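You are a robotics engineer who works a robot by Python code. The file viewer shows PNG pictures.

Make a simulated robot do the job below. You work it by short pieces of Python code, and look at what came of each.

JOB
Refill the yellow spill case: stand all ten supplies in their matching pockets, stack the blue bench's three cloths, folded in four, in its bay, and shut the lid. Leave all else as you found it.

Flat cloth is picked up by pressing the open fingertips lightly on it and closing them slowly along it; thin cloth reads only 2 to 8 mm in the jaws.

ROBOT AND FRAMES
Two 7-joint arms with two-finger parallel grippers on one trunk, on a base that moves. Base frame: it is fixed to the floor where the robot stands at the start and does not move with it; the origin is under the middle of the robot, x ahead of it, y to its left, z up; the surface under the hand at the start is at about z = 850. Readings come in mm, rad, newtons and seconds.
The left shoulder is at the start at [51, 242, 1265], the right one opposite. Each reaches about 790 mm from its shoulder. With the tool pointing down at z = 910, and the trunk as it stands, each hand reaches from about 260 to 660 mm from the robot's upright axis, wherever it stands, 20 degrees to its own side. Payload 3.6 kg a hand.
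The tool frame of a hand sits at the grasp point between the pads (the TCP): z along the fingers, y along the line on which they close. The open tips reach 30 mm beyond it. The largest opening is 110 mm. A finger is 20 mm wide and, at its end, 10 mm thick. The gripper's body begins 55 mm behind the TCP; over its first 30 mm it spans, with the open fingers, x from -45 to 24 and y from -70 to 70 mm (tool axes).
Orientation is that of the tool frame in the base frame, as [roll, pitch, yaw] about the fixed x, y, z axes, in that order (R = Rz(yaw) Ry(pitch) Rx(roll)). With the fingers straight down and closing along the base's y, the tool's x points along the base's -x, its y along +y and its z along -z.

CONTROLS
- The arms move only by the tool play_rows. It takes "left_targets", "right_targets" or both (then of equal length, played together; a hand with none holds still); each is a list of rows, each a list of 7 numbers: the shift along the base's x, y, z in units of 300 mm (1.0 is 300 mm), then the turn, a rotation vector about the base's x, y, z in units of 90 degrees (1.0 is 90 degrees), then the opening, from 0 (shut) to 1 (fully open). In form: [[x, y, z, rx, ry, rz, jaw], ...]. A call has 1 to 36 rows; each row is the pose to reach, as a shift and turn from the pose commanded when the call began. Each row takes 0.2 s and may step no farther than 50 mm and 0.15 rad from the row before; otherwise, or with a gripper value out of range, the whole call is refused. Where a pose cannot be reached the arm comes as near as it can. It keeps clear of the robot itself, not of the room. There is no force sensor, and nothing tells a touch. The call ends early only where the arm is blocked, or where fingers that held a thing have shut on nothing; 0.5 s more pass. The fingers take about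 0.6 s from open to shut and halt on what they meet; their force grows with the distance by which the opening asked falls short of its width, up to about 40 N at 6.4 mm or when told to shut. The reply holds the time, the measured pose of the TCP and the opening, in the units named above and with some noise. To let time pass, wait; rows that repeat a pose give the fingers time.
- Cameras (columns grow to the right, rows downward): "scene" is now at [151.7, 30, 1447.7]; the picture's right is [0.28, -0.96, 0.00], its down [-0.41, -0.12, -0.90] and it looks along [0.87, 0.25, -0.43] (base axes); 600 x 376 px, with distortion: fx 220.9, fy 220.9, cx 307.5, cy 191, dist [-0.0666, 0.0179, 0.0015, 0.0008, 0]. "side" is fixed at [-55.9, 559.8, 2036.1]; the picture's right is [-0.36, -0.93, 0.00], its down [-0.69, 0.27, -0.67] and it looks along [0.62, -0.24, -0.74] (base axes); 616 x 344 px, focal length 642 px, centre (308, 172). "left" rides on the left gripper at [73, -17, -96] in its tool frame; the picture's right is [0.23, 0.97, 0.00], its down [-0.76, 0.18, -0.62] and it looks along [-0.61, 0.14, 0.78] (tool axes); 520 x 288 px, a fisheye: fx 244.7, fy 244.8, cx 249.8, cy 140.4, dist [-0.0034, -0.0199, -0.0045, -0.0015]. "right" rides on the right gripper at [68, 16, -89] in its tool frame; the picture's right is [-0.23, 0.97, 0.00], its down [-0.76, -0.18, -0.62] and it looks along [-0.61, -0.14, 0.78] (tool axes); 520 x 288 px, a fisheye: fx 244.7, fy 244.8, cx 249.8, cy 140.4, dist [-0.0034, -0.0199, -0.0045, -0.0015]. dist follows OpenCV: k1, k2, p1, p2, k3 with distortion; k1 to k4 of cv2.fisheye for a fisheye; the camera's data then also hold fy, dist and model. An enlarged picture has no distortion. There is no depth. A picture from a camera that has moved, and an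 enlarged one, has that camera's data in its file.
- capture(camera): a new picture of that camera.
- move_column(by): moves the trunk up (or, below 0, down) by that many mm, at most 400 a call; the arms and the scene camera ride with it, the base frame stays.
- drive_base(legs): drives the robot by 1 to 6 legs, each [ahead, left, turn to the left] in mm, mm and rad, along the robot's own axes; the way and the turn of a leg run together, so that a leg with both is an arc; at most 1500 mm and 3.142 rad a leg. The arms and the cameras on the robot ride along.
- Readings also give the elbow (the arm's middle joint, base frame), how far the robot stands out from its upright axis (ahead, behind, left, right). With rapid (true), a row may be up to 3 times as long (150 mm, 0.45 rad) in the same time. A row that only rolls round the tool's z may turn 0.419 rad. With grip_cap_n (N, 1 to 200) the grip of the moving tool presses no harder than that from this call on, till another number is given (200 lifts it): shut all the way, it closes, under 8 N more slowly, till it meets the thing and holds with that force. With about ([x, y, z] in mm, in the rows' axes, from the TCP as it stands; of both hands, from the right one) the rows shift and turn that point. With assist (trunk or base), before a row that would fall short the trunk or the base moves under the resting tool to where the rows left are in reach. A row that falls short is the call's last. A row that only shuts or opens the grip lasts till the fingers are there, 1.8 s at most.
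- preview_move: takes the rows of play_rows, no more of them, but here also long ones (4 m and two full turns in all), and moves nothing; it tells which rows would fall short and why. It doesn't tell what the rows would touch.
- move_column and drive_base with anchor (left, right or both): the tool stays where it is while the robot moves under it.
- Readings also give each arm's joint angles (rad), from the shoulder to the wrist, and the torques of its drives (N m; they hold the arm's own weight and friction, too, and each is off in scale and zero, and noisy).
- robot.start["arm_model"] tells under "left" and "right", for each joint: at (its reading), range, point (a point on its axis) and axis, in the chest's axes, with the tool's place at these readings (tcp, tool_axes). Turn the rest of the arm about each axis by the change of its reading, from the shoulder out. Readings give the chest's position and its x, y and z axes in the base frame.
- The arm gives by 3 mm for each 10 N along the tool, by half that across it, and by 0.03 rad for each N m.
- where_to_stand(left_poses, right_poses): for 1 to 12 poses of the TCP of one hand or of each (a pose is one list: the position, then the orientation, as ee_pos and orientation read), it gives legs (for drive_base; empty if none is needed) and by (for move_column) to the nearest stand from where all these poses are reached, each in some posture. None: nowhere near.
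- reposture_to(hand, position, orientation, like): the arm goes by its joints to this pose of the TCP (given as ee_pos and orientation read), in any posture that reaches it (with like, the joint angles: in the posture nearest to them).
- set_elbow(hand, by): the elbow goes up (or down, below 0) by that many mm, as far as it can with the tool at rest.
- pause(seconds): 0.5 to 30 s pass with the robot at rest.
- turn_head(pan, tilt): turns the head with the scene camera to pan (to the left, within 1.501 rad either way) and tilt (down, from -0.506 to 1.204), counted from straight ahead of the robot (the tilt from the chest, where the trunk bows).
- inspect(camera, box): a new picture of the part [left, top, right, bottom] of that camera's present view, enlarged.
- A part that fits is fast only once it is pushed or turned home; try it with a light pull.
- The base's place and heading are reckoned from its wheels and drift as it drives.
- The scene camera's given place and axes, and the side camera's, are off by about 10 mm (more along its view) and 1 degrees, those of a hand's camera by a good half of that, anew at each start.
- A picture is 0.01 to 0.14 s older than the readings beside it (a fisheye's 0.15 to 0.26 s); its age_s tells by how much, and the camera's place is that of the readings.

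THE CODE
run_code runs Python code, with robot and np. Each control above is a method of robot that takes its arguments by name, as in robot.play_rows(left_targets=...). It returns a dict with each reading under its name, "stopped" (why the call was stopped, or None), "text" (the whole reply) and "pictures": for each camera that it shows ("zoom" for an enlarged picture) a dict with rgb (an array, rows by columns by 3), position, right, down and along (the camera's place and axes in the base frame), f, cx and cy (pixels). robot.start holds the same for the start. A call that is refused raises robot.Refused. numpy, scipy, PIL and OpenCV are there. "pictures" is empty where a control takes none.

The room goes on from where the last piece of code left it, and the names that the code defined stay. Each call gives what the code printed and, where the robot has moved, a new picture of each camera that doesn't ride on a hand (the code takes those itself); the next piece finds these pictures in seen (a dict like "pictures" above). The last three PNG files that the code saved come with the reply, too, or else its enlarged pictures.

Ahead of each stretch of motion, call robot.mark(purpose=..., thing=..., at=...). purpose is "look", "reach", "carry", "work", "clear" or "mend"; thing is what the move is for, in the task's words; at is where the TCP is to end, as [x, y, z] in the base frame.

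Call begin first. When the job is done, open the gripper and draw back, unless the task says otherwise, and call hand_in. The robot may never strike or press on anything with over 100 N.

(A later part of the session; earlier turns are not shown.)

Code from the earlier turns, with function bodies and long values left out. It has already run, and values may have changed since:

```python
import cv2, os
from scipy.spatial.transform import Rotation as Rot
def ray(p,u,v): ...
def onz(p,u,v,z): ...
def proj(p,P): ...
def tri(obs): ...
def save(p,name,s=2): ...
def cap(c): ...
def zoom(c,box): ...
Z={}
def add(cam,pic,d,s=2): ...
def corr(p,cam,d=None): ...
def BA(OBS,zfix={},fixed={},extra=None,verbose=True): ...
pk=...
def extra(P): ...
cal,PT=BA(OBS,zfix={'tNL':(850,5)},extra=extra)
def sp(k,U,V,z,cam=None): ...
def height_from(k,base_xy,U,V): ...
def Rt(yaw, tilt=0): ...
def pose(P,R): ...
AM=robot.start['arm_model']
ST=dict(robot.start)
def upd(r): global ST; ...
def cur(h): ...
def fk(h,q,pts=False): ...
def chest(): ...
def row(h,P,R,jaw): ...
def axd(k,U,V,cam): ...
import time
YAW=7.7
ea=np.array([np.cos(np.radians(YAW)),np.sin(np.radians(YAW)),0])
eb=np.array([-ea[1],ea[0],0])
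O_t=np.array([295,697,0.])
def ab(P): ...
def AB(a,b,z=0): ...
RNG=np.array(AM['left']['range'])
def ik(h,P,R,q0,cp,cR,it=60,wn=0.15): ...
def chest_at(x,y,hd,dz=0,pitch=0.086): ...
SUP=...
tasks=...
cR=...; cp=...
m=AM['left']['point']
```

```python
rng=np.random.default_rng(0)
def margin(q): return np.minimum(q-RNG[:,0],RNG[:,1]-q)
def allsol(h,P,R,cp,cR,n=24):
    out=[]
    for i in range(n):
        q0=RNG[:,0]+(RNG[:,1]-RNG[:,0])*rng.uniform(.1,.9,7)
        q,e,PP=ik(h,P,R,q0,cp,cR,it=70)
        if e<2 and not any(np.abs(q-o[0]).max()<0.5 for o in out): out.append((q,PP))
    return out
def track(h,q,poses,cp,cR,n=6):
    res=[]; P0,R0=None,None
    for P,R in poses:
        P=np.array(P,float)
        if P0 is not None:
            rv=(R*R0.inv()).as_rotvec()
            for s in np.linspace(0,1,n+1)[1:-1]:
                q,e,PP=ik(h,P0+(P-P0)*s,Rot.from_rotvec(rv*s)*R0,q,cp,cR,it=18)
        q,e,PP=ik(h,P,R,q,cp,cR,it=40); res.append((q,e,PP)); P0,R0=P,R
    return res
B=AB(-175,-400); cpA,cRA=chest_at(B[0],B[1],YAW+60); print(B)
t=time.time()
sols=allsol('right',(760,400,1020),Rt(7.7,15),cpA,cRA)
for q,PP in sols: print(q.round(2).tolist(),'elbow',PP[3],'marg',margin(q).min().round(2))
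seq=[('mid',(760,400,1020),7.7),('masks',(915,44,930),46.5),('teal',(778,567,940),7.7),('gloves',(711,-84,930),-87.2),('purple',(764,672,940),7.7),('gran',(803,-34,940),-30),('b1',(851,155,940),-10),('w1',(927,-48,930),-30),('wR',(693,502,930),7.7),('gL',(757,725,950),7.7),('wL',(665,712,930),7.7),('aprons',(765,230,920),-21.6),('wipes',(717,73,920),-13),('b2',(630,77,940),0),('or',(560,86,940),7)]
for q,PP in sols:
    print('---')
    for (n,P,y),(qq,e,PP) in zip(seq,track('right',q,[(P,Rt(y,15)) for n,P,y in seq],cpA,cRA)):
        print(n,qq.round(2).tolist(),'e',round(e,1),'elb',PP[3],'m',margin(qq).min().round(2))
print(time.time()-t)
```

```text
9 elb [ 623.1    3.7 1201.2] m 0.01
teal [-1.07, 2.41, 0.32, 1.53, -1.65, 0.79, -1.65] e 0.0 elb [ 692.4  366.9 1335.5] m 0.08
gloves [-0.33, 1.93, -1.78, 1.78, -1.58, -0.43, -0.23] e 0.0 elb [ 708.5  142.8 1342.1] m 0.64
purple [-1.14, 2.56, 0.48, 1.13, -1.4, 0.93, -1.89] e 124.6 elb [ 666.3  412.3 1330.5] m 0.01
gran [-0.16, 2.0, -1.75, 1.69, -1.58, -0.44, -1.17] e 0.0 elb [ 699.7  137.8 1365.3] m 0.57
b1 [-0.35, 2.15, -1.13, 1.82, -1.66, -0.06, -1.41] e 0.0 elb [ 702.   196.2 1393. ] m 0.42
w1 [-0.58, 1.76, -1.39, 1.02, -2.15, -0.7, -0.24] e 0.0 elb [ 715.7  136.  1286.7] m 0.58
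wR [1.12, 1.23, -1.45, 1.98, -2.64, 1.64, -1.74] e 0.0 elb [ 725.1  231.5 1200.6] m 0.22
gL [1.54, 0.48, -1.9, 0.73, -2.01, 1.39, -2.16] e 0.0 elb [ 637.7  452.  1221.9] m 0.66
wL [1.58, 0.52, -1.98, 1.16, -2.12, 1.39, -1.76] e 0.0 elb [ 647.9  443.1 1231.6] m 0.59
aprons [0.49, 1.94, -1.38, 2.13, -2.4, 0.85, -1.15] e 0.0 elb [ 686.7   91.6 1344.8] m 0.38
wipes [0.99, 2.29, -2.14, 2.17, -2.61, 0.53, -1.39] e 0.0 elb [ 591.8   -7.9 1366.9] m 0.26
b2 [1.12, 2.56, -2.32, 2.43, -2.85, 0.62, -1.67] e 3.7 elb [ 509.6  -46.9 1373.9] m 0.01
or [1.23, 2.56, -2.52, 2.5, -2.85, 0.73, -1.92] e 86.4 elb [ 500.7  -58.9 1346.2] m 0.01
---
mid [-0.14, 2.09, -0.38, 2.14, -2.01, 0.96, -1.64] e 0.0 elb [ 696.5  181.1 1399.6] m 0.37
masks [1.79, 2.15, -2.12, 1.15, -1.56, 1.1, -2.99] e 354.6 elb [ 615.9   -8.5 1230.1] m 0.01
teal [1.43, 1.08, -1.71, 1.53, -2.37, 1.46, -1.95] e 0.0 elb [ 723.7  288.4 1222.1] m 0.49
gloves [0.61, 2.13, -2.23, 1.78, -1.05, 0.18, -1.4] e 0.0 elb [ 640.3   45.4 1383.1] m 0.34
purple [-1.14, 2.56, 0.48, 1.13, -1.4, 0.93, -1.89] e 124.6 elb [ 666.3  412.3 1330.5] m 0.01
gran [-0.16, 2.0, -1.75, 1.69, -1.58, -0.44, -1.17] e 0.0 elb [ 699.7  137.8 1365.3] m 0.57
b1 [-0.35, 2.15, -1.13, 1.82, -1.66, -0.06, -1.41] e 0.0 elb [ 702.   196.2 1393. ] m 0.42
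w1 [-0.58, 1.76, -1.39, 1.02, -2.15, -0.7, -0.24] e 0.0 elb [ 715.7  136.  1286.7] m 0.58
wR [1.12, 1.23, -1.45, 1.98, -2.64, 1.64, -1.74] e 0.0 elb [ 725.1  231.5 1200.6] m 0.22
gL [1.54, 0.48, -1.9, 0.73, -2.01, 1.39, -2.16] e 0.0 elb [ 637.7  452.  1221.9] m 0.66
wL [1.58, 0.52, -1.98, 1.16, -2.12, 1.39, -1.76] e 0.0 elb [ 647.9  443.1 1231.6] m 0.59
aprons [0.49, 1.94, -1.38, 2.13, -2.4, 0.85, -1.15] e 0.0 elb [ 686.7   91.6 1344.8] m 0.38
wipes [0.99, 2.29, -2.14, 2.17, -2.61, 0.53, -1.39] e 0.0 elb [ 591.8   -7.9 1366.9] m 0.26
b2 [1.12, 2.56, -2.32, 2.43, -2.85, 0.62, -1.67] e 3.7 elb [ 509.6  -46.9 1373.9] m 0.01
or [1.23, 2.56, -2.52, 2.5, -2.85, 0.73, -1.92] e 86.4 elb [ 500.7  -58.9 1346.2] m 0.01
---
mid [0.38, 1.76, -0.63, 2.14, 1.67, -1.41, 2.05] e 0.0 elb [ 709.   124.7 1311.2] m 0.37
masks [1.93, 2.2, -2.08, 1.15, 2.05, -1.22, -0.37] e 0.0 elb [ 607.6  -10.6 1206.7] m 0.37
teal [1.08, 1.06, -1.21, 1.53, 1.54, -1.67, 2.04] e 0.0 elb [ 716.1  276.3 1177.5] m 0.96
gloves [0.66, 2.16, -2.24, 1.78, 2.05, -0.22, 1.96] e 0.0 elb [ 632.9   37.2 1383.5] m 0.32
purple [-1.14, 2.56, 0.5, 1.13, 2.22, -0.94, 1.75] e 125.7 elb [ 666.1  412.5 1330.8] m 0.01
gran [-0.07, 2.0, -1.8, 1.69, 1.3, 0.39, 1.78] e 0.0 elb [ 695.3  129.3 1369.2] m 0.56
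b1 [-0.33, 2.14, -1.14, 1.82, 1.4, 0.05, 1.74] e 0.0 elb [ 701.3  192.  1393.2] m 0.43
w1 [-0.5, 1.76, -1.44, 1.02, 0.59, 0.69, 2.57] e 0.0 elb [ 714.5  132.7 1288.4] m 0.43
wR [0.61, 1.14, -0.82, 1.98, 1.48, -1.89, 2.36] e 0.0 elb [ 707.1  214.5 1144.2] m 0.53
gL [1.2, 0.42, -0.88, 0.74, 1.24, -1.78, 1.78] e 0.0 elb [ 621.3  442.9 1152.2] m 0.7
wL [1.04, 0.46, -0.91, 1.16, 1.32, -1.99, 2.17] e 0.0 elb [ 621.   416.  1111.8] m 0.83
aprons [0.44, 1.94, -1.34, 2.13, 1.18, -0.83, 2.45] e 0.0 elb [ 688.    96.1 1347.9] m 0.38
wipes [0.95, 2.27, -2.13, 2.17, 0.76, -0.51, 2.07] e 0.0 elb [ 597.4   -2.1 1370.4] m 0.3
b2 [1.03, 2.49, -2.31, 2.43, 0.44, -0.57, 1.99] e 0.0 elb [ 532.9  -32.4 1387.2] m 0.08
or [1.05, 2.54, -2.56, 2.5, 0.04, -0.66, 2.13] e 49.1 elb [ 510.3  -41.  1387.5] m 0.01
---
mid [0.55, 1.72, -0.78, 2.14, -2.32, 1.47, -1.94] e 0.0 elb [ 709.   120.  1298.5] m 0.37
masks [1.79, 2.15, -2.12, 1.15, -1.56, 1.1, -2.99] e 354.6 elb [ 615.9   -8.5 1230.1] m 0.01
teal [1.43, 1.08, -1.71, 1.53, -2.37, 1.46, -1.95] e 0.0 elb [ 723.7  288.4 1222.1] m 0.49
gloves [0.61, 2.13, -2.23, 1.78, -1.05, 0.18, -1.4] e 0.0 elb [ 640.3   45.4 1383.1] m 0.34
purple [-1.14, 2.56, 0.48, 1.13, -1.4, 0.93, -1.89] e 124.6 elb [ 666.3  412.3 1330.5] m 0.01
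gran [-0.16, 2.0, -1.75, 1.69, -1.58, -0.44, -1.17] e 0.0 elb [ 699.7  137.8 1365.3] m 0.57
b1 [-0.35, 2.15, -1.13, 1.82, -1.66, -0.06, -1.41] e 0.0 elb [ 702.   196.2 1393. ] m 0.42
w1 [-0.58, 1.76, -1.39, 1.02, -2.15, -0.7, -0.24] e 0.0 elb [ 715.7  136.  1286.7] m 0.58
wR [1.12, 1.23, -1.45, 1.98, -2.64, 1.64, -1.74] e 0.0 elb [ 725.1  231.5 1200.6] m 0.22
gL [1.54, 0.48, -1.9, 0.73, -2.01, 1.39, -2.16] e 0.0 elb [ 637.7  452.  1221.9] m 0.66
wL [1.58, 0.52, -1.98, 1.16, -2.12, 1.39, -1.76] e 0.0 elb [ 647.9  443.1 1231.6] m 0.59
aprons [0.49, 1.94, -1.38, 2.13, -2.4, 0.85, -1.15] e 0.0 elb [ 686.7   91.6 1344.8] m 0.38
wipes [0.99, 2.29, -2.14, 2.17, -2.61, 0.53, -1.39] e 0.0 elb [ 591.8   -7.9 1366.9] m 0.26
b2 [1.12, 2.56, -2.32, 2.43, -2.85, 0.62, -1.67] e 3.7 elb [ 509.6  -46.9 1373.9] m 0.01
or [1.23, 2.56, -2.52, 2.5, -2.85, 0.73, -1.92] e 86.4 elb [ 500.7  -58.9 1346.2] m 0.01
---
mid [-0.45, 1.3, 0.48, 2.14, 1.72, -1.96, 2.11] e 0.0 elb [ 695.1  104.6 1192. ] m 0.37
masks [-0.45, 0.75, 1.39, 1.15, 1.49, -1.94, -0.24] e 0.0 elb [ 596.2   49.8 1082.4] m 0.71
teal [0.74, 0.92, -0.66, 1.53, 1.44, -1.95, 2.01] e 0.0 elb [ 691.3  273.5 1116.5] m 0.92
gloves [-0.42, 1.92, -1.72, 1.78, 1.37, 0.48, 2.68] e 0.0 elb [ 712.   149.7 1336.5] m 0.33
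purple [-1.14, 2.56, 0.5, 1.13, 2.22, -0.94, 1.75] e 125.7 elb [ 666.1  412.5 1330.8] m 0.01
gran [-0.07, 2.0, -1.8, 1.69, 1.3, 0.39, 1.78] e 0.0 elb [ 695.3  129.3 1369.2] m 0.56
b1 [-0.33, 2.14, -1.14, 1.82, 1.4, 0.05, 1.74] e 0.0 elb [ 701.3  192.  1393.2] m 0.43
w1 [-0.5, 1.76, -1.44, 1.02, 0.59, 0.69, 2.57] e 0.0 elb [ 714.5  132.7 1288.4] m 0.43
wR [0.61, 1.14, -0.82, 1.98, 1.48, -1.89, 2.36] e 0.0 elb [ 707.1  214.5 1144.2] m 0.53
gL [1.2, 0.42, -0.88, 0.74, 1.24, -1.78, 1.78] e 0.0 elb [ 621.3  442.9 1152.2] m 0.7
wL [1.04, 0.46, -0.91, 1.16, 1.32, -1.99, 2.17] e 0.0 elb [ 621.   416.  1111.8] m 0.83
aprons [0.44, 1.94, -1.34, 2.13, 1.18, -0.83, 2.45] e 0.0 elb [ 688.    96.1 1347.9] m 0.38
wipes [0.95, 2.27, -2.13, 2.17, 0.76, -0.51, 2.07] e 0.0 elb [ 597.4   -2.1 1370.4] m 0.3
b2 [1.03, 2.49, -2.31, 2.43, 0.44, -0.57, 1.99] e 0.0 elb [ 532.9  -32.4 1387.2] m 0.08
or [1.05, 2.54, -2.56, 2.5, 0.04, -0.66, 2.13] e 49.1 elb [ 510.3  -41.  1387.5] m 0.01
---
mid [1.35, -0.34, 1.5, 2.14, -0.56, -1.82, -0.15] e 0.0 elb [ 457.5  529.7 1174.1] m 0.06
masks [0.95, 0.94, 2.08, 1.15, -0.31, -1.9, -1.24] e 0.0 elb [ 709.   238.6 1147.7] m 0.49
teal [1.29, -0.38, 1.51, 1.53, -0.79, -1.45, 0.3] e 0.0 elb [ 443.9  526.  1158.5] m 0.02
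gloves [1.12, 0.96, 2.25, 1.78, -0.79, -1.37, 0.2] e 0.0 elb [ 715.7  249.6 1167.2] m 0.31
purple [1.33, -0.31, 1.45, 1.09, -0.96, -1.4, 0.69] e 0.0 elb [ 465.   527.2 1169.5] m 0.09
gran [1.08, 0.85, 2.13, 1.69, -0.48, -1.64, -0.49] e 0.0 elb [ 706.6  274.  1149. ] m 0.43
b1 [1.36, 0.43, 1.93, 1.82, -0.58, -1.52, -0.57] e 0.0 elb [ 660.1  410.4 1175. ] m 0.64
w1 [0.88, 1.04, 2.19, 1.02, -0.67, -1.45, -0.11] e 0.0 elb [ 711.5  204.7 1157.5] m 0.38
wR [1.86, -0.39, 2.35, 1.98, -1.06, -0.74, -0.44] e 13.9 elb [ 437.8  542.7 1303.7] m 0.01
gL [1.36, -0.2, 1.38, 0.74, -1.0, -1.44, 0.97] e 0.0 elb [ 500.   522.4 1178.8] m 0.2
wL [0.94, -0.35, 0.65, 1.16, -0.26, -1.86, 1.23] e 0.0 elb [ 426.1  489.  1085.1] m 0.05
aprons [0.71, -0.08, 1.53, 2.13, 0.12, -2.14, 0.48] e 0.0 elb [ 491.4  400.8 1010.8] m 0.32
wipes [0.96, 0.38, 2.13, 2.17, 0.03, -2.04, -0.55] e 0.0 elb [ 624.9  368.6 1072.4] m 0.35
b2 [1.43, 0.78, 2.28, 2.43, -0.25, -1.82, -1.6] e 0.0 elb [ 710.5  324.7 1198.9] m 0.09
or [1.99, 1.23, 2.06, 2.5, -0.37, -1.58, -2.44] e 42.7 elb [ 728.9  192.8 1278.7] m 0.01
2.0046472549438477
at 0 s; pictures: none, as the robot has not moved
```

```python
for uv in [(100,0),(130,35),(200,118),(400,0)]: print(uv,axd('l_wide',*uv,'left'))
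def rectify(p,O,ex,ey,xr,yr,s):
    # image right = -ey (robot's right), image up = +ex
    xs=np.arange(xr[1],xr[0],-1/s); ys=np.arange(yr[1],yr[0],-1/s)
    G=O+xs[:,None,None]*ex+ys[None,:,None]*ey
    uv=proj(p,G.reshape(-1,3)).reshape(len(xs),len(ys),2).astype(np.float32)-0.5
    return cv2.remap(np.asarray(p['rgb']).astype(np.uint8),uv[...,0],uv[...,1],cv2.INTER_CUBIC)
rowv=PT['gL']-PT['gR']+PT['wL']-PT['wR']; cy=np.degrees(np.arctan2(-rowv[0],rowv[1])); print('case yaw',cy)
C0=PT['bl'].copy(); 
for n in pk+['cBL','cBR','cFL','cFR','foamBR','lidFR','lidTR','hL','hR']:
    d=PT[n]-C0; print(n,np.array([d@ea,d@eb,d[2]]),end='; ')
Z['side_p1']=zoom('side',[75,262,178,344]); Z['side_p2']=zoom('side',[125,240,228,320])
save(rectify(corr(Z['side_p1'],'side'),C0,ea,eb,(-130,50),(-135,135),4),'a.png',1)
save(rectify(corr(Z['side_p2'],'side'),C0,ea,eb,(-130,50),(-135,135),4),'b.png',1)
save(rectify(corr(Z['scene_pock'],'scene'),C0,ea,eb,(-130,50),(-135,135),4),'c.png',1)
```

```text
(100, 0) (array([ 91.6, -28.9, 724.1]), np.float64(96.0763752311793))
(130, 35) (array([100.7, -29.8, 703.7]), np.float64(104.9754002978785))
(200, 118) (array([130.9, -30.6, 642.8]), np.float64(134.42905676478642))
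(400, 0) (array([-127.3,  156.2,  381.1]), np.float64(201.4634531046865))
case yaw 7.539634980867648
puBL [31.5 71.6  0.3]; puBR [32.  34.3  0.5]; puFR [-31.3  34.4   0.4]; puFL [-31.4  70.9   0. ]; teBL [ 39.7 -38.8   0.2]; teBR [ 39.8 -67.9   0.5]; teFR [-39.2 -68.2  -0. ]; teFL [-39.7 -39.3   0.1]; reBL [-66.4  23.6   0.3]; reBR [-66.4 -23.7   0.7]; reFR [-119.5  -23.6    0.2]; reFL [-119.6   23.    -0.2]; piBL [-72.  -32.6   0.4]; piBR [-72.  -73.9   0.6]; piFR [-113.5  -74.1    0.2]; piFL [-113.6  -32.9    0.3]; gL [  0.3 105.7   0. ]; bl [0. 0. 0.]; gR [  -0.3 -106.3    0.1]; wL [-92.7 105.7   0.1]; og [-92.8  53.    0.1]; wR [ -93.2 -105.9    0.3]; cBL [ 58.4 135.4  14.8]; cBR [  58.1 -322.8   14.7]; cFL [-148.4  134.9   14.8]; cFR [-150.1 -323.1   14.9]; foamBR [  53.6 -132.8    0.2]; lidFR [  62.1 -322.8  225.2]; lidTR [ 130.5 -322.5  223.8]; hL [ 84.8 -43.5 225.8]; hR [  83.2 -143.8  227.4];
at 0 s; pictures: a.png, b.png, c.png
```

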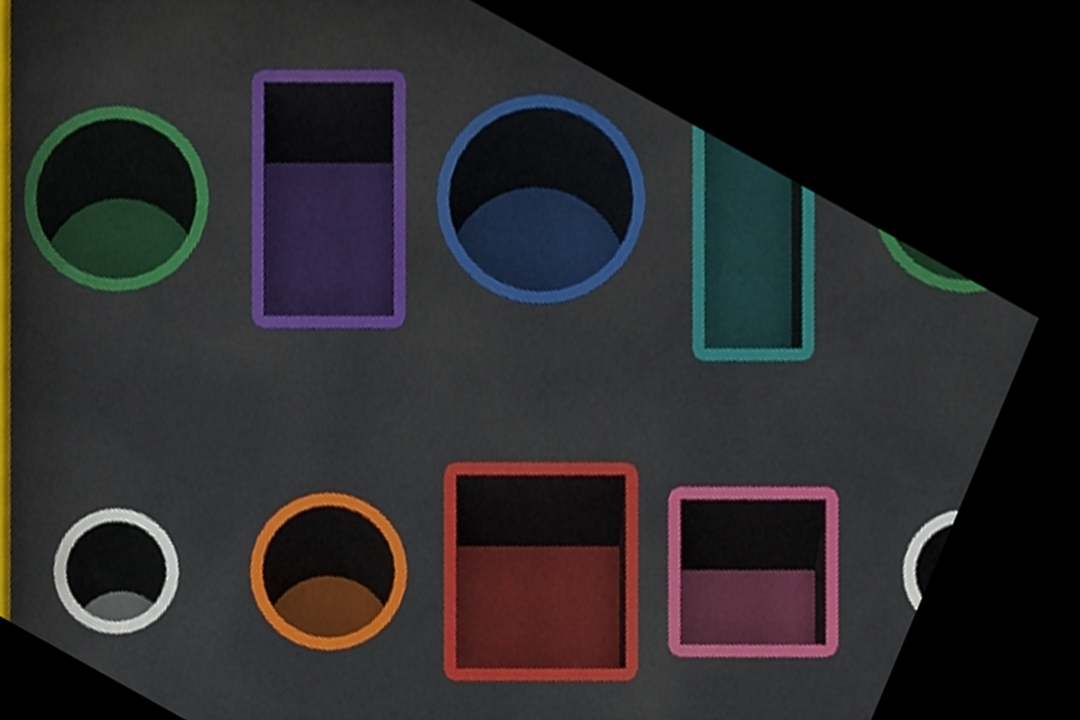

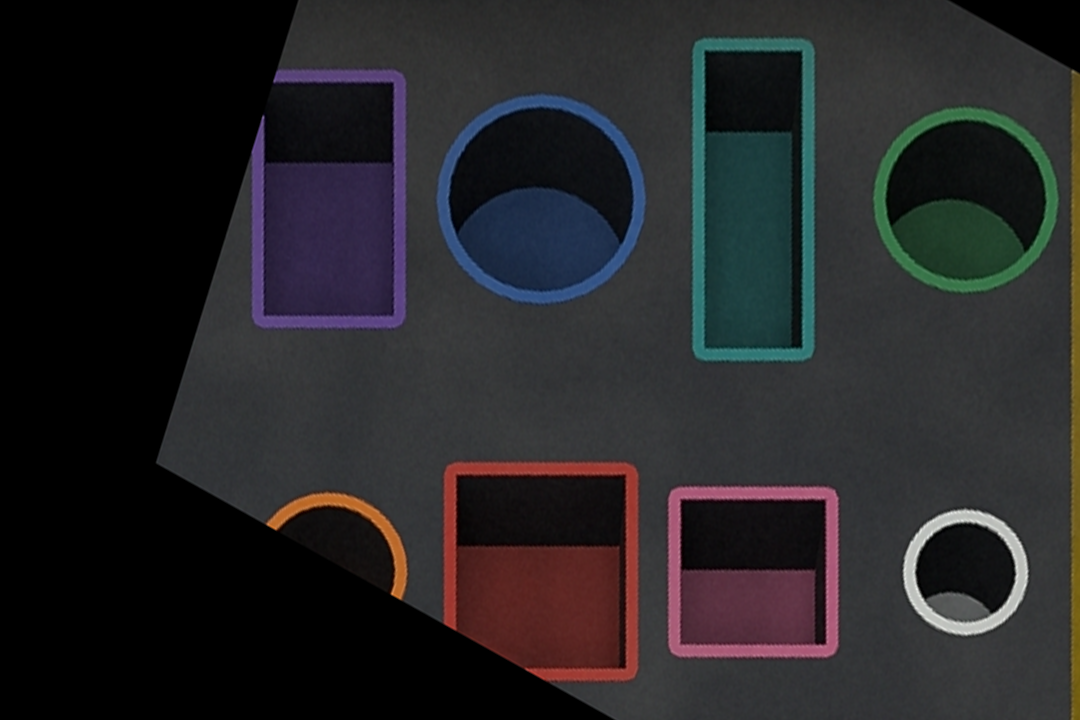

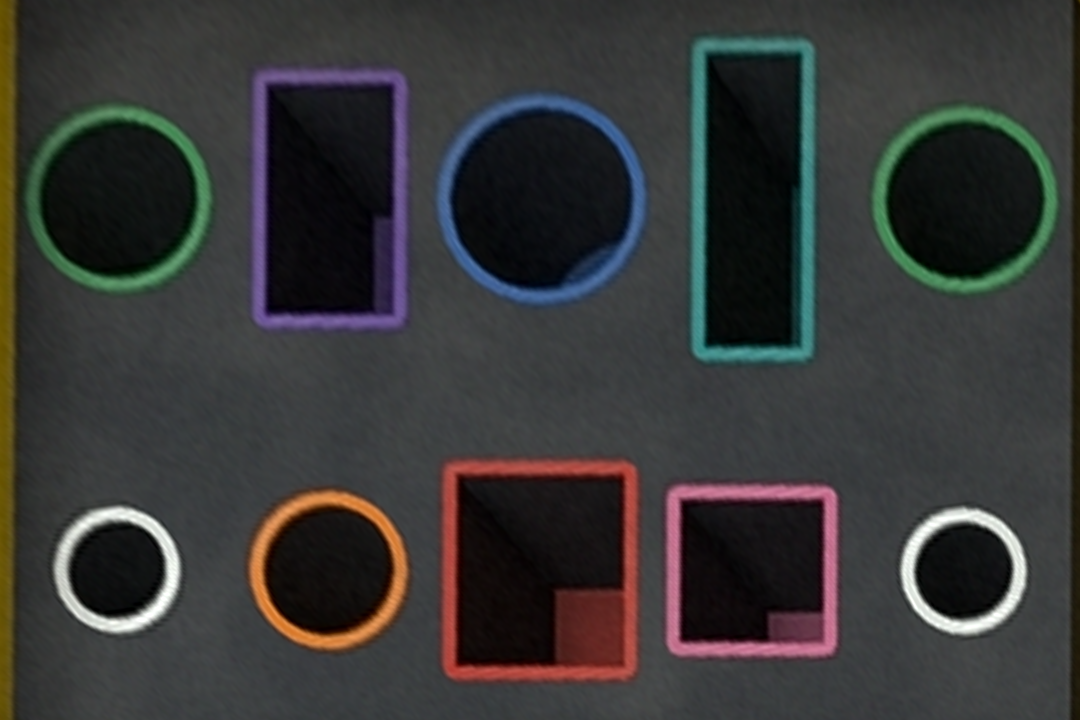

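```python
YAW=7.55
ea=np.array([np.cos(np.radians(YAW)),np.sin(np.radians(YAW)),0]); eb=np.array([-ea[1],ea[0],0])
POCK=dict(gL=(0,106,39.7,None),purple=(0,53,58.5,32.2),blue=(0,0,45.7,None),teal=(0,-53,74.3,24.3),gR=(0,-106,39.7,None),
          wL=(-93,106,25,None),orange=(-93,53,33,None),red=(-93,0,48.3,42.2),pink=(-93,-53,36.2,36.2),wR=(-93,-106,25,None))
def pk_w(n): return C0+POCK[n][0]*ea+POCK[n][1]*eb
B=AB(-185,-400); HD=65; cpA,cRA=chest_at(B[0],B[1],HD); print(B)
seq=[('masks',(915,44,930),46.5),('teal',(778,567,940),7.7),('gloves+',(711,-84,930),92.8),('gloves-',(711,-84,930),-87.2),('purple',(764,672,940),7.7),('gran',(803,-34,940),0),('b1',(851,155,940),7),('w1',(927,-48,930),-15),('wR',(693,502,930),7.7),('gL',(757,725,980),7.7),('wL',(665,712,930),7.7),('aprons',(765,230,920),-21.6),('wipes',(717,73,920),-13),('b2',(630,77,940),40),('or',(560,86,940),70)]
for n,P,y in seq:
    sols=allsol('right',P,Rt(y,15),cpA,cRA,n=30)
    print(n)
    for fam in (1,-1):
        ss=[(q,PP) for q,PP in sols if q[5]*fam>0 and q[2]<1.45]
        ss.sort(key=lambda s:-margin(s[0]).min())
        for q,PP in ss[:2]: print('   ',q.round(1).tolist(),PP[3].round(0),margin(q).min().round(2))
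```

```text
[164.2 276.2   0. ]
masks
    [-0.1, 1.8, -1.4, 1.1, 0.3, 0.8, 1.4] [ 691.  100. 1311.] 0.75
    [0.9, 1.9, -1.9, 1.1, -0.5, 0.8, 1.8] [ 662.   45. 1300.] 0.62
    [-0.4, 0.8, 1.3, 1.1, 1.5, -1.9, -0.2] [ 595.   46. 1087.] 0.78
    [-0.5, 1.8, -1.2, 1.1, -2.2, -0.9, -1.5] [ 700.  124. 1308.] 0.68
teal
    [1.5, 1.0, -1.8, 1.4, -2.3, 1.4, -2.0] [ 708.  291. 1227.] 0.57
    [0.9, -0.2, 0.9, 1.4, 1.7, 1.9, 2.7] [ 460.  465. 1077.] 0.15
    [1.1, 1.0, -1.2, 1.4, 1.5, -1.7, 2.0] [ 698.  276. 1167.] 1.03
    [0.7, 0.1, 0.3, 1.4, 0.6, -2.3, 1.4] [ 532.  374. 1023.] 0.53
gloves+
    [-0.4, 1.7, -1.9, 1.4, 0.8, 1.3, -0.4] [ 691.   94. 1292.] 0.71
    [1.3, 2.4, -2.3, 1.4, -0.8, 0.9, 0.8] [ 530.  -61. 1325.] 0.19
    [-0.4, 1.7, -1.9, 1.4, -1.6, -1.3, -2.8] [ 689.   91. 1295.] 0.18
gloves-
    [0.4, 2.1, -2.1, 1.8, -0.9, 0.2, -1.5] [ 639.   47. 1382.] 0.48
    [0.8, 2.2, -2.2, 1.8, -1.5, 0.4, -1.2] [ 601.    4. 1379.] 0.38
    [-0.4, 2.0, -1.6, 1.8, -1.7, -0.4, -0.1] [ 695.  134. 1348.] 0.59
    [0.5, 2.1, -2.1, 1.8, 2.1, -0.2, 1.9] [ 631.   38. 1383.] 0.46
purple
    [1.6, 0.6, -1.9, 0.9, -2.1, 1.3, -2.1] [ 658.  401. 1227.] 0.64
    [0.9, 0.1, 0.1, 0.9, 2.3, 2.0, -3.0] [ 553.  429. 1084.] 0.01
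    [1.4, 0.6, -1.5, 0.9, 1.6, -1.6, 1.9] [ 657.  389. 1189.] 0.91
    [1.0, 0.4, -0.5, 0.9, 1.1, -1.9, 1.7] [ 613.  395. 1109.] 0.82
gran
    [0.1, 2.0, -1.8, 1.6, 1.1, 0.5, 1.4] [ 668.   88. 1372.] 0.56
    [-0.9, 0.5, 1.4, 1.6, -2.7, 1.7, 2.7] [ 465.  -42. 1104.] 0.19
    [-0.4, 2.0, -1.6, 1.6, -1.5, -0.7, -1.6] [ 692.  132. 1353.] 0.59
    [1.6, 2.5, -2.0, 1.6, 1.7, -1.0, 0.6] [ 503.  -78. 1261.] 0.09
b1
    [0.2, 2.0, -1.3, 1.8, -1.5, 0.3, -2.3] [ 669.   90. 1373.] 0.55
    [-0.4, 2.1, -1.1, 1.8, 1.0, 0.1, 1.8] [ 689.  174. 1389.] 0.43
    [-0.5, 0.7, 1.0, 1.8, 1.4, -1.9, 1.0] [ 547.   24. 1066.] 0.64
    [0.6, 2.0, -1.5, 1.8, 1.7, -0.5, 1.1] [ 655.   54. 1354.] 0.58
w1
    [-0.4, 1.8, -1.4, 1.0, 0.5, 0.7, 2.4] [ 696.  105. 1288.] 0.64
    [-0.6, 1.8, -1.3, 1.0, -2.2, -0.7, -0.4] [ 698.  111. 1285.] 0.59
    [2.3, 2.2, -2.0, 1.0, 1.5, -1.4, 0.7] [ 594.   -4. 1154.] 0.36
wR
    [1.5, 1.2, -1.8, 1.9, -2.5, 1.5, -1.7] [ 715.  239. 1227.] 0.35
    [-1.0, 2.4, 0.3, 1.9, -2.1, 0.8, -1.2] [ 686.  330. 1347.] 0.15
    [0.8, 1.1, -1.0, 1.9, 1.5, -1.9, 2.3] [ 696.  213. 1149.] 0.6
    [0.5, -0.3, 0.6, 1.9, 0.2, -2.3, 1.0] [ 400.  389. 1001.] 0.1
gL
    [1.6, 0.4, -1.9, 0.6, -1.9, 1.4, -2.3] [ 610.  455. 1231.] 0.54
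    [1.2, 0.0, 0.4, 0.6, 2.1, 1.8, -2.9] [ 543.  481. 1159.] 0.09
    [1.2, 0.3, -0.5, 0.6, 0.9, -1.8, 1.6] [ 586.  456. 1166.] 0.54
    [1.2, 0.0, 0.3, 0.6, 0.2, -1.8, 1.4] [ 547.  478. 1158.] 0.44
wL
    [1.6, 0.4, -2.0, 1.0, -2.1, 1.4, -1.8] [ 626.  439. 1226.] 0.6
    [0.9, 0.0, -0.1, 1.0, 2.3, 2.1, -2.8] [ 517.  437. 1069.] 0.19
    [1.3, 0.5, -1.3, 1.0, 1.5, -1.8, 2.1] [ 621.  419. 1156.] 0.86
    [1.0, 0.3, -0.6, 1.0, 1.1, -2.1, 2.0] [ 571.  420. 1091.] 0.67
aprons
    [0.1, 1.9, -1.0, 2.1, -2.3, 0.8, -1.1] [ 684.  110. 1356.] 0.43
    [-1.0, 1.0, 0.8, 2.1, -2.7, 1.6, -1.9] [ 607.   -6. 1186.] 0.11
    [0.4, 1.9, -1.2, 2.1, 1.3, -0.9, 2.4] [ 677.   83. 1338.] 0.43
    [-0.4, 0.6, 0.7, 2.1, 1.3, -2.3, 2.0] [ 525.   46. 1033.] 0.43
wipes
    [-0.5, 2.1, -1.3, 2.1, 2.2, 0.6, 0.6] [ 693.  172. 1378.] 0.37
    [0.9, 2.2, -2.0, 2.1, -2.6, 0.5, -1.4] [ 592.  -11. 1366.] 0.3
    [-0.5, 2.1, -1.3, 2.1, -0.6, -0.6, -2.2] [ 696.  184. 1374.] 0.37
    [-0.6, 0.2, 1.2, 2.1, 1.3, -2.1, 1.2] [ 398.   13. 1030.] 0.37
b2
    [-0.3, 2.1, -1.6, 2.3, 1.7, 0.9, -0.3] [ 686.  142. 1380.] 0.19
    [1.0, 2.5, -2.2, 2.3, -2.6, 0.3, -2.3] [ 520.  -44. 1389.] 0.11
    [0.8, 2.3, -2.2, 2.3, -0.3, -0.2, 2.0] [ 565.   -9. 1407.] 0.19
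    [-0.8, -0.0, 1.3, 2.3, 1.6, -1.9, 0.2] [ 313.   -9. 1072.] 0.19
or
    [1.0, 2.5, -2.4, 2.4, -2.8, 0.2, -2.7] [ 507.  -44. 1398.] 0.07
    [-1.1, -0.2, 1.2, 2.4, -2.4, 1.7, 1.7] [ 263.  -32. 1144.] 0.03
    [0.9, 2.4, -2.4, 2.4, -0.2, -0.1, 1.1] [ 528.  -33. 1403.] 0.09
    [-1.0, -0.2, 1.3, 2.4, 1.7, -1.9, -0.4] [ 258.   -9. 1109.] 0.09
at 0 s; pictures: none, as the robot has not moved
```

```python
import re
def to_now(P,R,B,hd):
    x,y,th=ST['robot x, y, heading']
    Rz=Rot.from_euler('z',th-np.radians(hd))
    return Rz.apply(np.array(P,float)-np.array([B[0],B[1],0]))+np.array([x,y,0]),Rz*R
def prev(h,poses,B=None,hd=None):
    rows=[row(h,*(to_now(P,R,B,hd) if B is not None else (P,R)),1) for P,R in poses]
    t=robot.preview_move(**{h+'_targets':rows})['text']
    return t.replace('with assist the robot looks for a place from which the rows are in reach','').replace(' (1 is at the shoulder)','')
def job(P,y,pk,tilt=15,zp=None):
    Q=pk_w(pk); z=P[2]
    return [((700,330,1100),Rt(7.5,tilt)),((P[0],P[1],1020),Rt(y,tilt)),(P,Rt(y,tilt)),((P[0]-20,P[1]+20,1050),Rt(y,tilt)),((700,330,1060),Rt((y+7.5)/2,tilt)),((Q[0],Q[1],z+60),Rt(7.5,tilt)),((Q[0],Q[1],z),Rt(7.5,tilt))]
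JOBS=[('masks',(915,44,930),46.5,'teal'),('gloves',(711,-84,930),-87.2,'purple'),('gran',(803,-34,945),-15,'blue'),('b1',(851,155,945),0,'gR'),('w1',(927,-48,920),-25,'wR'),('b2',(630,77,945),0,'gL'),('w2',(722,6,920),-10,'wL'),('aprons',(765,230,925),-21.6,'red'),('wipes',(717,73,925),-13,'pink'),('or',(560,86,940),0,'orange')]
for a0,b0,hd in [(-185,-400,65),(-185,-350,55)]:
    B=AB(a0,b0); print('STAND',a0,b0,hd)
    for n,P,y,p_ in JOBS: print(n,prev('right',job(P,y,p_),B,hd)[:330])
```

```text
STAND -185 -400 65
masks right hand would fall short: row 2, 3, 4, 5 (row 2: joint 7 at its end; short by 168.0 mm and 0.314 rad; another posture of the arm reaches the last pose; )
gloves right hand would fall short: row 6, 7 (row 6: joint 1, 2 at its end; short by 34.0 mm and 0.07 rad; another posture of the arm reaches the last pose; )
gran every row is in reach
b1 every row is in reach
w1 every row is in reach
b2 right hand would fall short: row 2, 3, 4, 5 (row 2: joint 4 at its end; short by 225.0 mm and 0.105 rad; another posture of the arm reaches the last pose; )
w2 right hand would fall short: row 4, 5, 6, 7 (row 4: joint 2 at its end; short by 7.0 mm and 0.0 rad; another posture of the arm reaches the last pose; )
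aprons every row is in reach
wipes right hand would fall short: row 4 (row 4: joint 2 at its end; short by 7.0 mm and 0.0 rad; another posture of the arm reaches the last pose; )
or right hand would fall short: row 2, 3, 4, 5 (row 2: joint 4 at its end; short by 257.0 mm and 0.105 rad; another posture of the arm reaches the last pose; )
STAND -185 -350 55
masks right hand would fall short: row 2, 3, 4, 5 (row 2: joint 7 at its end; short by 181.0 mm and 0.349 rad; another posture of the arm reaches the last pose; )
gloves every row is in reach
gran every row is in reach
b1 every row is in reach
w1 right hand would fall short: row 3 (row 3: joint 7 at its end; short by 23.0 mm and 0.0 rad; another posture of the arm reaches the last pose; )
b2 right hand would fall short: row 2, 4, 5, 6 (row 2: joint 4 at its end; short by 172.0 mm and 0.087 rad; another posture of the arm reaches the last pose; )
w2 every row is in reach
aprons every row is in reach
wipes every row is in reach
or right hand would fall short: row 2, 3, 4, 5 (row 2: joint 4 at its end; short by 231.0 mm and 0.105 rad; another posture of the arm reaches the last pose; )
at 0 s; pictures: scene, side
```

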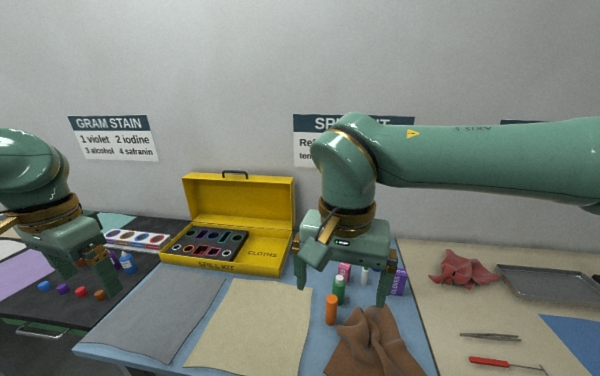

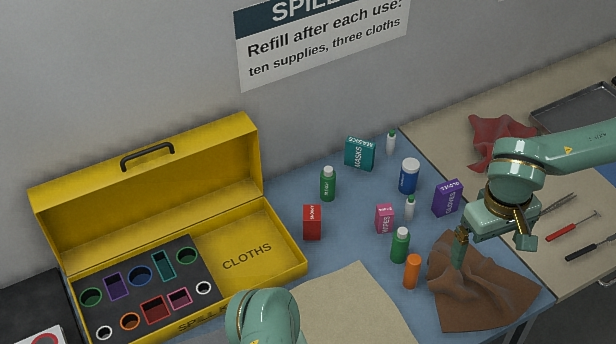

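```python
B=AB(-185,-375); HD=60; cpA,cRA=chest_at(B[0],B[1],HD)
Ph,Rh=(810,60,1100),Rt(35,15)
q,e,PP=ik('right',Ph,Rh,[0.2,1.2,0.3,1.4,1.5,-1.7,0.4],cpA,cRA,it=30,wn=0.0); print(q.round(2).tolist(),e,PP[3])
Pn,Rn=to_now(Ph,Rh,B,HD); print(Pn,Rn.as_euler('xyz'))
robot.mark(purpose='reach',thing='masks box',at=[float(v) for v in Pn])
r=upd(robot.reposture_to(hand='right',position=[float(v) for v in Pn],orientation=[float(v) for v in Rn.as_euler('xyz')],like=[float(v) for v in q]))
print(r['text'])
```

```text
[-0.7, 0.78, 1.57, 1.79, 2.19, -2.56, 0.78] 0.0014806370530629101 [ 534.2  -18.7 1122.7]
[ 116.6 -683.7 1100. ] [3.1 0.3 2.7]
clock: 6.5
left_ee_pos: [313.4, 473.7, 1163.7]
left_orientation: [-3.133, 0.005, -3.14]
left_gripper_width: 109.8
left_joint angles: [0.363, 2.129, -0.387, 2.051, 2.482, -1.518, 0.667]
left_joint torques: [3.99, 16.05, 4.64, -1.5, 0.23, 0.04, -0.12]
left_elbow: [34.1, 512.0, 1423.0]
right_ee_pos: [116.6, -684.1, 1100.0]
right_orientation: [-3.142, 0.262, 2.703]
right_gripper_width: 109.8
right_joint angles: [-0.768, 0.791, 1.571, 1.785, 2.15, -2.45, 0.716]
right_joint torques: [-3.78, 8.93, 5.53, 3.03, -0.07, 0.28, -0.02]
right_elbow: [-98.9, -484.0, 1135.1]
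trunk travel left (down, up): [-380.0, 383.0]
robot x, y, heading: [-0.7, -1.3, 0.002]
stands out: [370.0, 270.0, 580.0, 750.0]
chest position: [30.7, -0.3, 1267.1]
chest axes: [[0.9964, 0.0, -0.0851], [0.0, 1.0, 0.0001], [0.0851, -0.0001, 0.9964]]
head pan, tilt: [0.284, 0.442]
at 6 s; pictures: scene, side
```

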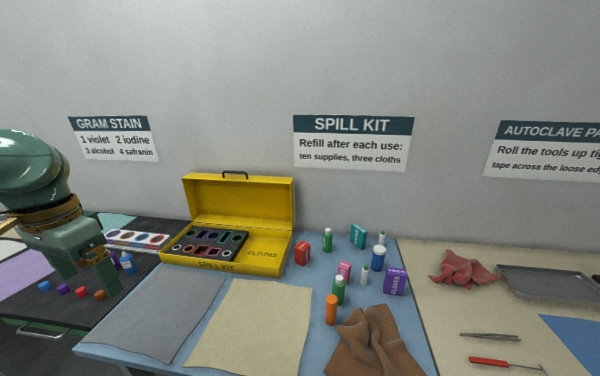

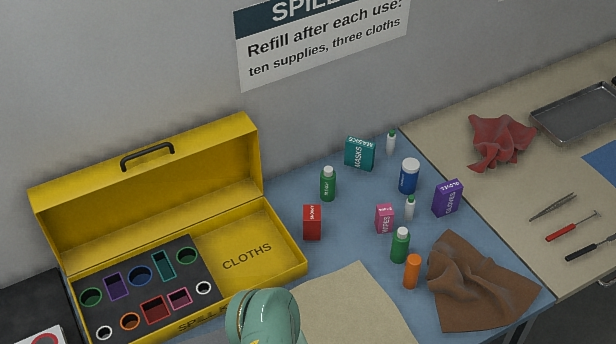

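```python
Z['scene_sup2']=zoom('scene',[285,215,415,300]); Z['side_brown']=zoom('side',[410,215,580,344]); Z['scene_brown']=zoom('scene',[310,295,440,376])
def job(P,y,pk,tilt=15,first=False):
    Q=pk_w(pk); z=P[2]
    pre=[] if first else [((850,60,1040),Rt(30,tilt)),((720,500,1050),Rt(7.5,tilt)),((740,330,1050),Rt((y+7.5)/2,tilt))]
    return pre+[((P[0],P[1],1000),Rt(y,tilt)),(P,Rt(y,tilt)),((P[0]-10,P[1]+10,1040),Rt(y,tilt)),((740,330,1050),Rt((y+7.5)/2,tilt)),((Q[0],Q[1],z+60),Rt(7.5,tilt)),((Q[0],Q[1],z),Rt(7.5,tilt))]
for a0,b0,hd in [(-185,-375,60),(-185,-350,50)]:
    B=AB(a0,b0); print('STAND',a0,b0,hd)
    for n,P,y,p_ in JOBS: print(n,prev('right',job(P,y,p_,first=n=='masks'),B,hd)[:230])
for k in ['scene_sup2','side_brown','scene_brown']: save(Z[k],k+'.png',2)
```

```text
STAND -185 -375 60
masks every row is in reach
gloves right hand would fall short: row 8, 9 (row 8: joint 1, 2 at its end; short by 54.0 mm and 0.122 rad; another posture of the arm reaches the last pose; )
gran every row is in reach
b1 every row is in reach
w1 every row is in reach
b2 right hand would fall short: row 6, 7 (row 6: joint 4 at its end; short by 37.0 mm and 0.0 rad; another posture of the arm reaches the last pose; )
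w2 every row is in reach
aprons every row is in reach
wipes every row is in reach
or right hand would fall short: row 4, 5, 6, 7 (row 4: joint 4 at its end; short by 205.0 mm and 0.035 rad; another posture of the arm reaches the last pose; )
STAND -185 -350 50
masks every row is in reach
gloves every row is in reach
gran every row is in reach
b1 every row is in reach
w1 every row is in reach
b2 right hand would fall short: row 6, 7, 8, 9 (row 6: joint 4 at its end; short by 18.0 mm and 0.0 rad; the last pose is in reach with the trunk moved by -50.0 mm; )
w2 every row is in reach
aprons every row is in reach
wipes every row is in reach
or right hand would fall short: row 4, 5, 6, 7 (row 4: joint 4 at its end; short by 170.0 mm and 0.035 rad; another posture of the arm reaches the last pose; )
at 6 s; pictures: scene, side, scene_sup2.png, side_brown.png, scene_brown.png
```

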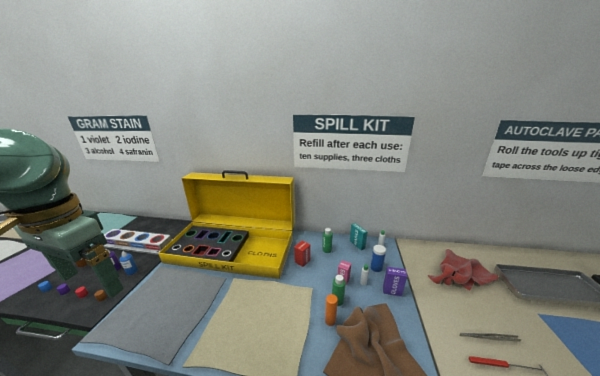

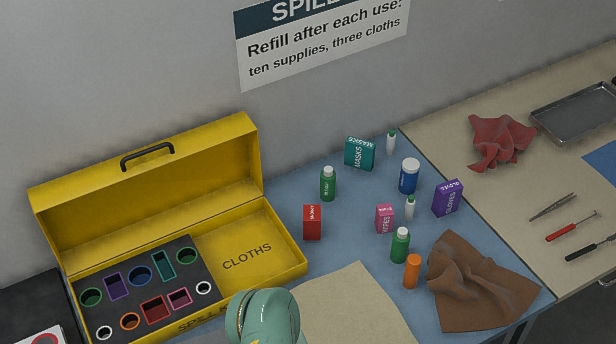

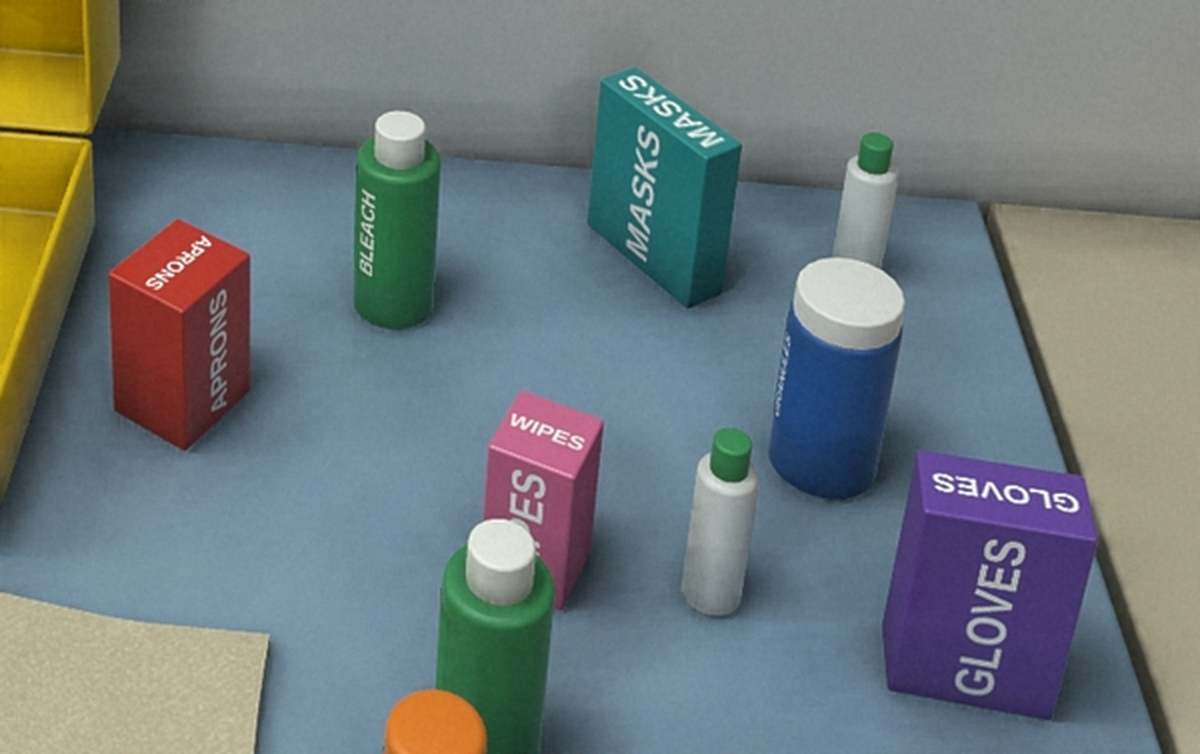

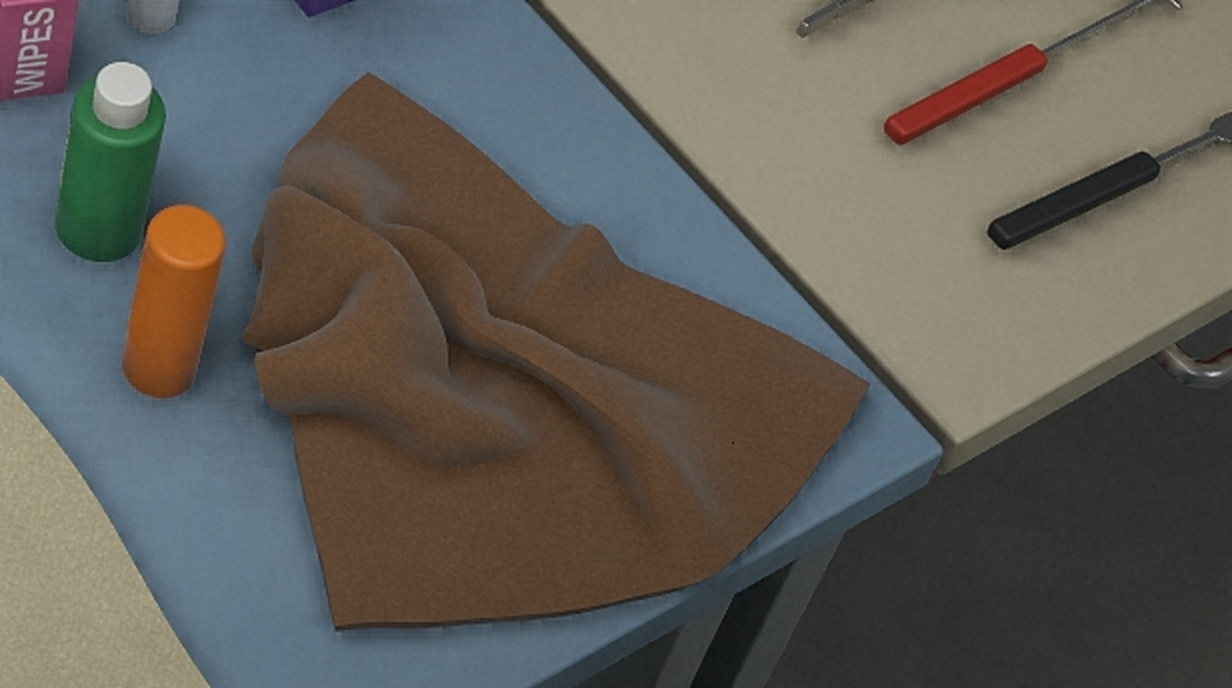

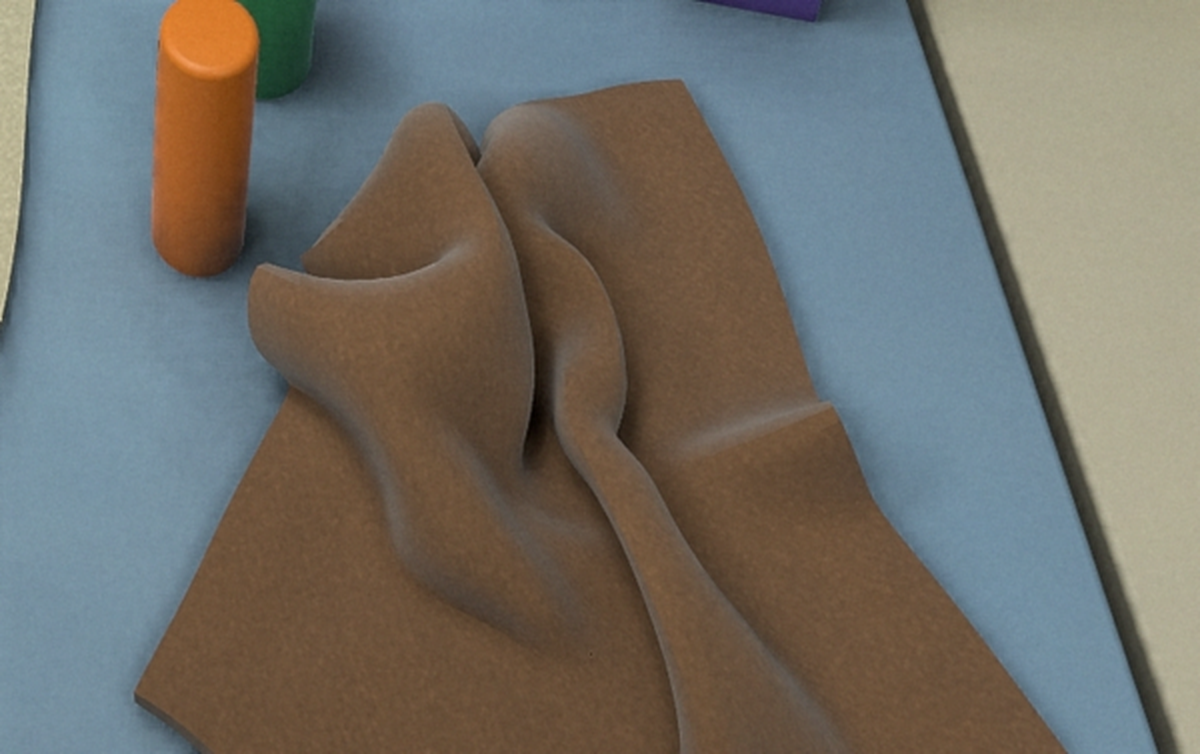

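```python
def leg_to(x,y,hd):
    x0,y0,th=ST['robot x, y, heading']; dth=np.radians(hd)-th
    D=np.array([x-x0,y-y0]); a=th+dth/2; c,s=np.cos(a),np.sin(a)
    k=1/np.sinc(dth/2/np.pi)
    return [float(k*(c*D[0]+s*D[1])),float(k*(-s*D[0]+c*D[1])),float(dth)]
def brief(r,hs=('left','right')):
    upd(r)
    s='t=%.1f stopped=%s'%(r['clock'],r['stopped'])
    for h in hs: s+='\n %s %s %s w=%.1f q=%s elb=%s'%(h,r[h+'_ee_pos'],r[h+'_orientation'],r[h+'_gripper_width'],np.round(r[h+'_joint angles'],2).tolist(),np.round(r[h+'_elbow']).tolist())
    ex=[l for l in r['text'].split('\n') if l.split(':')[0] not in r]
    if ex: s+='\n '+' | '.join(ex)
    print(s); return r
B=AB(-185,-350); L=leg_to(B[0],B[1],52); print(B,L)
robot.mark(purpose='reach',thing='masks box',at=[778,-30,1100])
r=brief(robot.drive_base(legs=[L])); print(r['robot x, y, heading'],r['chest position'])
r=upd(robot.turn_head(pan=-0.72,tilt=0.75))
```

```text
[157.6 325.7   0. ] [295.86056970482485, 232.10384984670603, 0.9055712110370514]
t=9.7 stopped=None
 left [-15.8, 861.6, 1164.4] [-3.135, 0.006, -2.25] w=109.8 q=[0.36, 2.13, -0.39, 2.05, 2.48, -1.52, 0.67] elb=[-222.0, 669.0, 1423.0]
 right [760.3, -18.9, 1099.1] [-3.141, 0.26, -2.688] w=109.8 q=[-0.77, 0.79, 1.57, 1.79, 2.15, -2.45, 0.72] elb=[469.0, -60.0, 1134.0]
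[155.5, 322.2, 0.89] [174.7, 343.9, 1267.1]
at 11 s; pictures: scene, side
```

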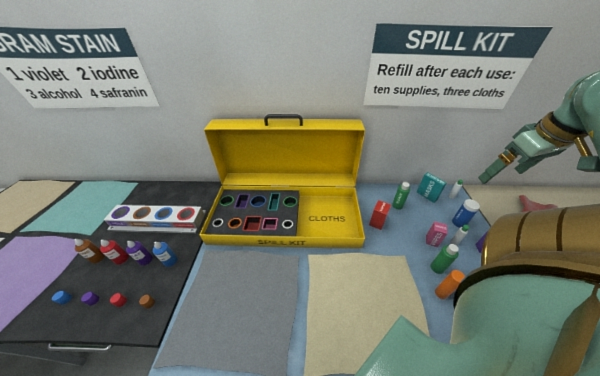

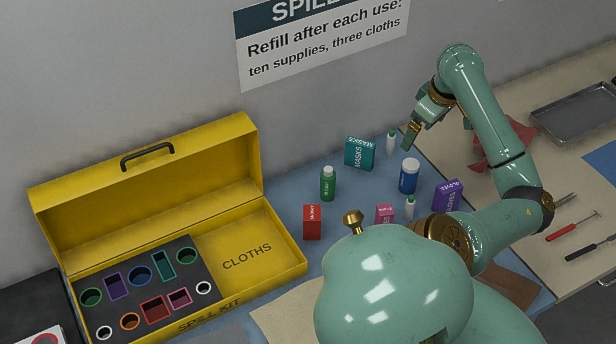

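```python
print({k:v for k,v in seen['scene'].items() if k in('position','along')})
H=cap('right'); save(H,'a.png',2)
Z['r1']=zoom('right',[130,0,390,200]); save(Z['r1'],'b.png',2); print(Z['r1']['f'])
Z['s1']=zoom('scene',[195,150,375,262]); save(Z['s1'],'c.png',2)
```

```text
{'position': array([ 279.1,  375.2, 1417.3]), 'along': array([ 0.7,  0.1, -0.7])}
377.3
at 11 s; pictures: a.png, b.png, c.png
```

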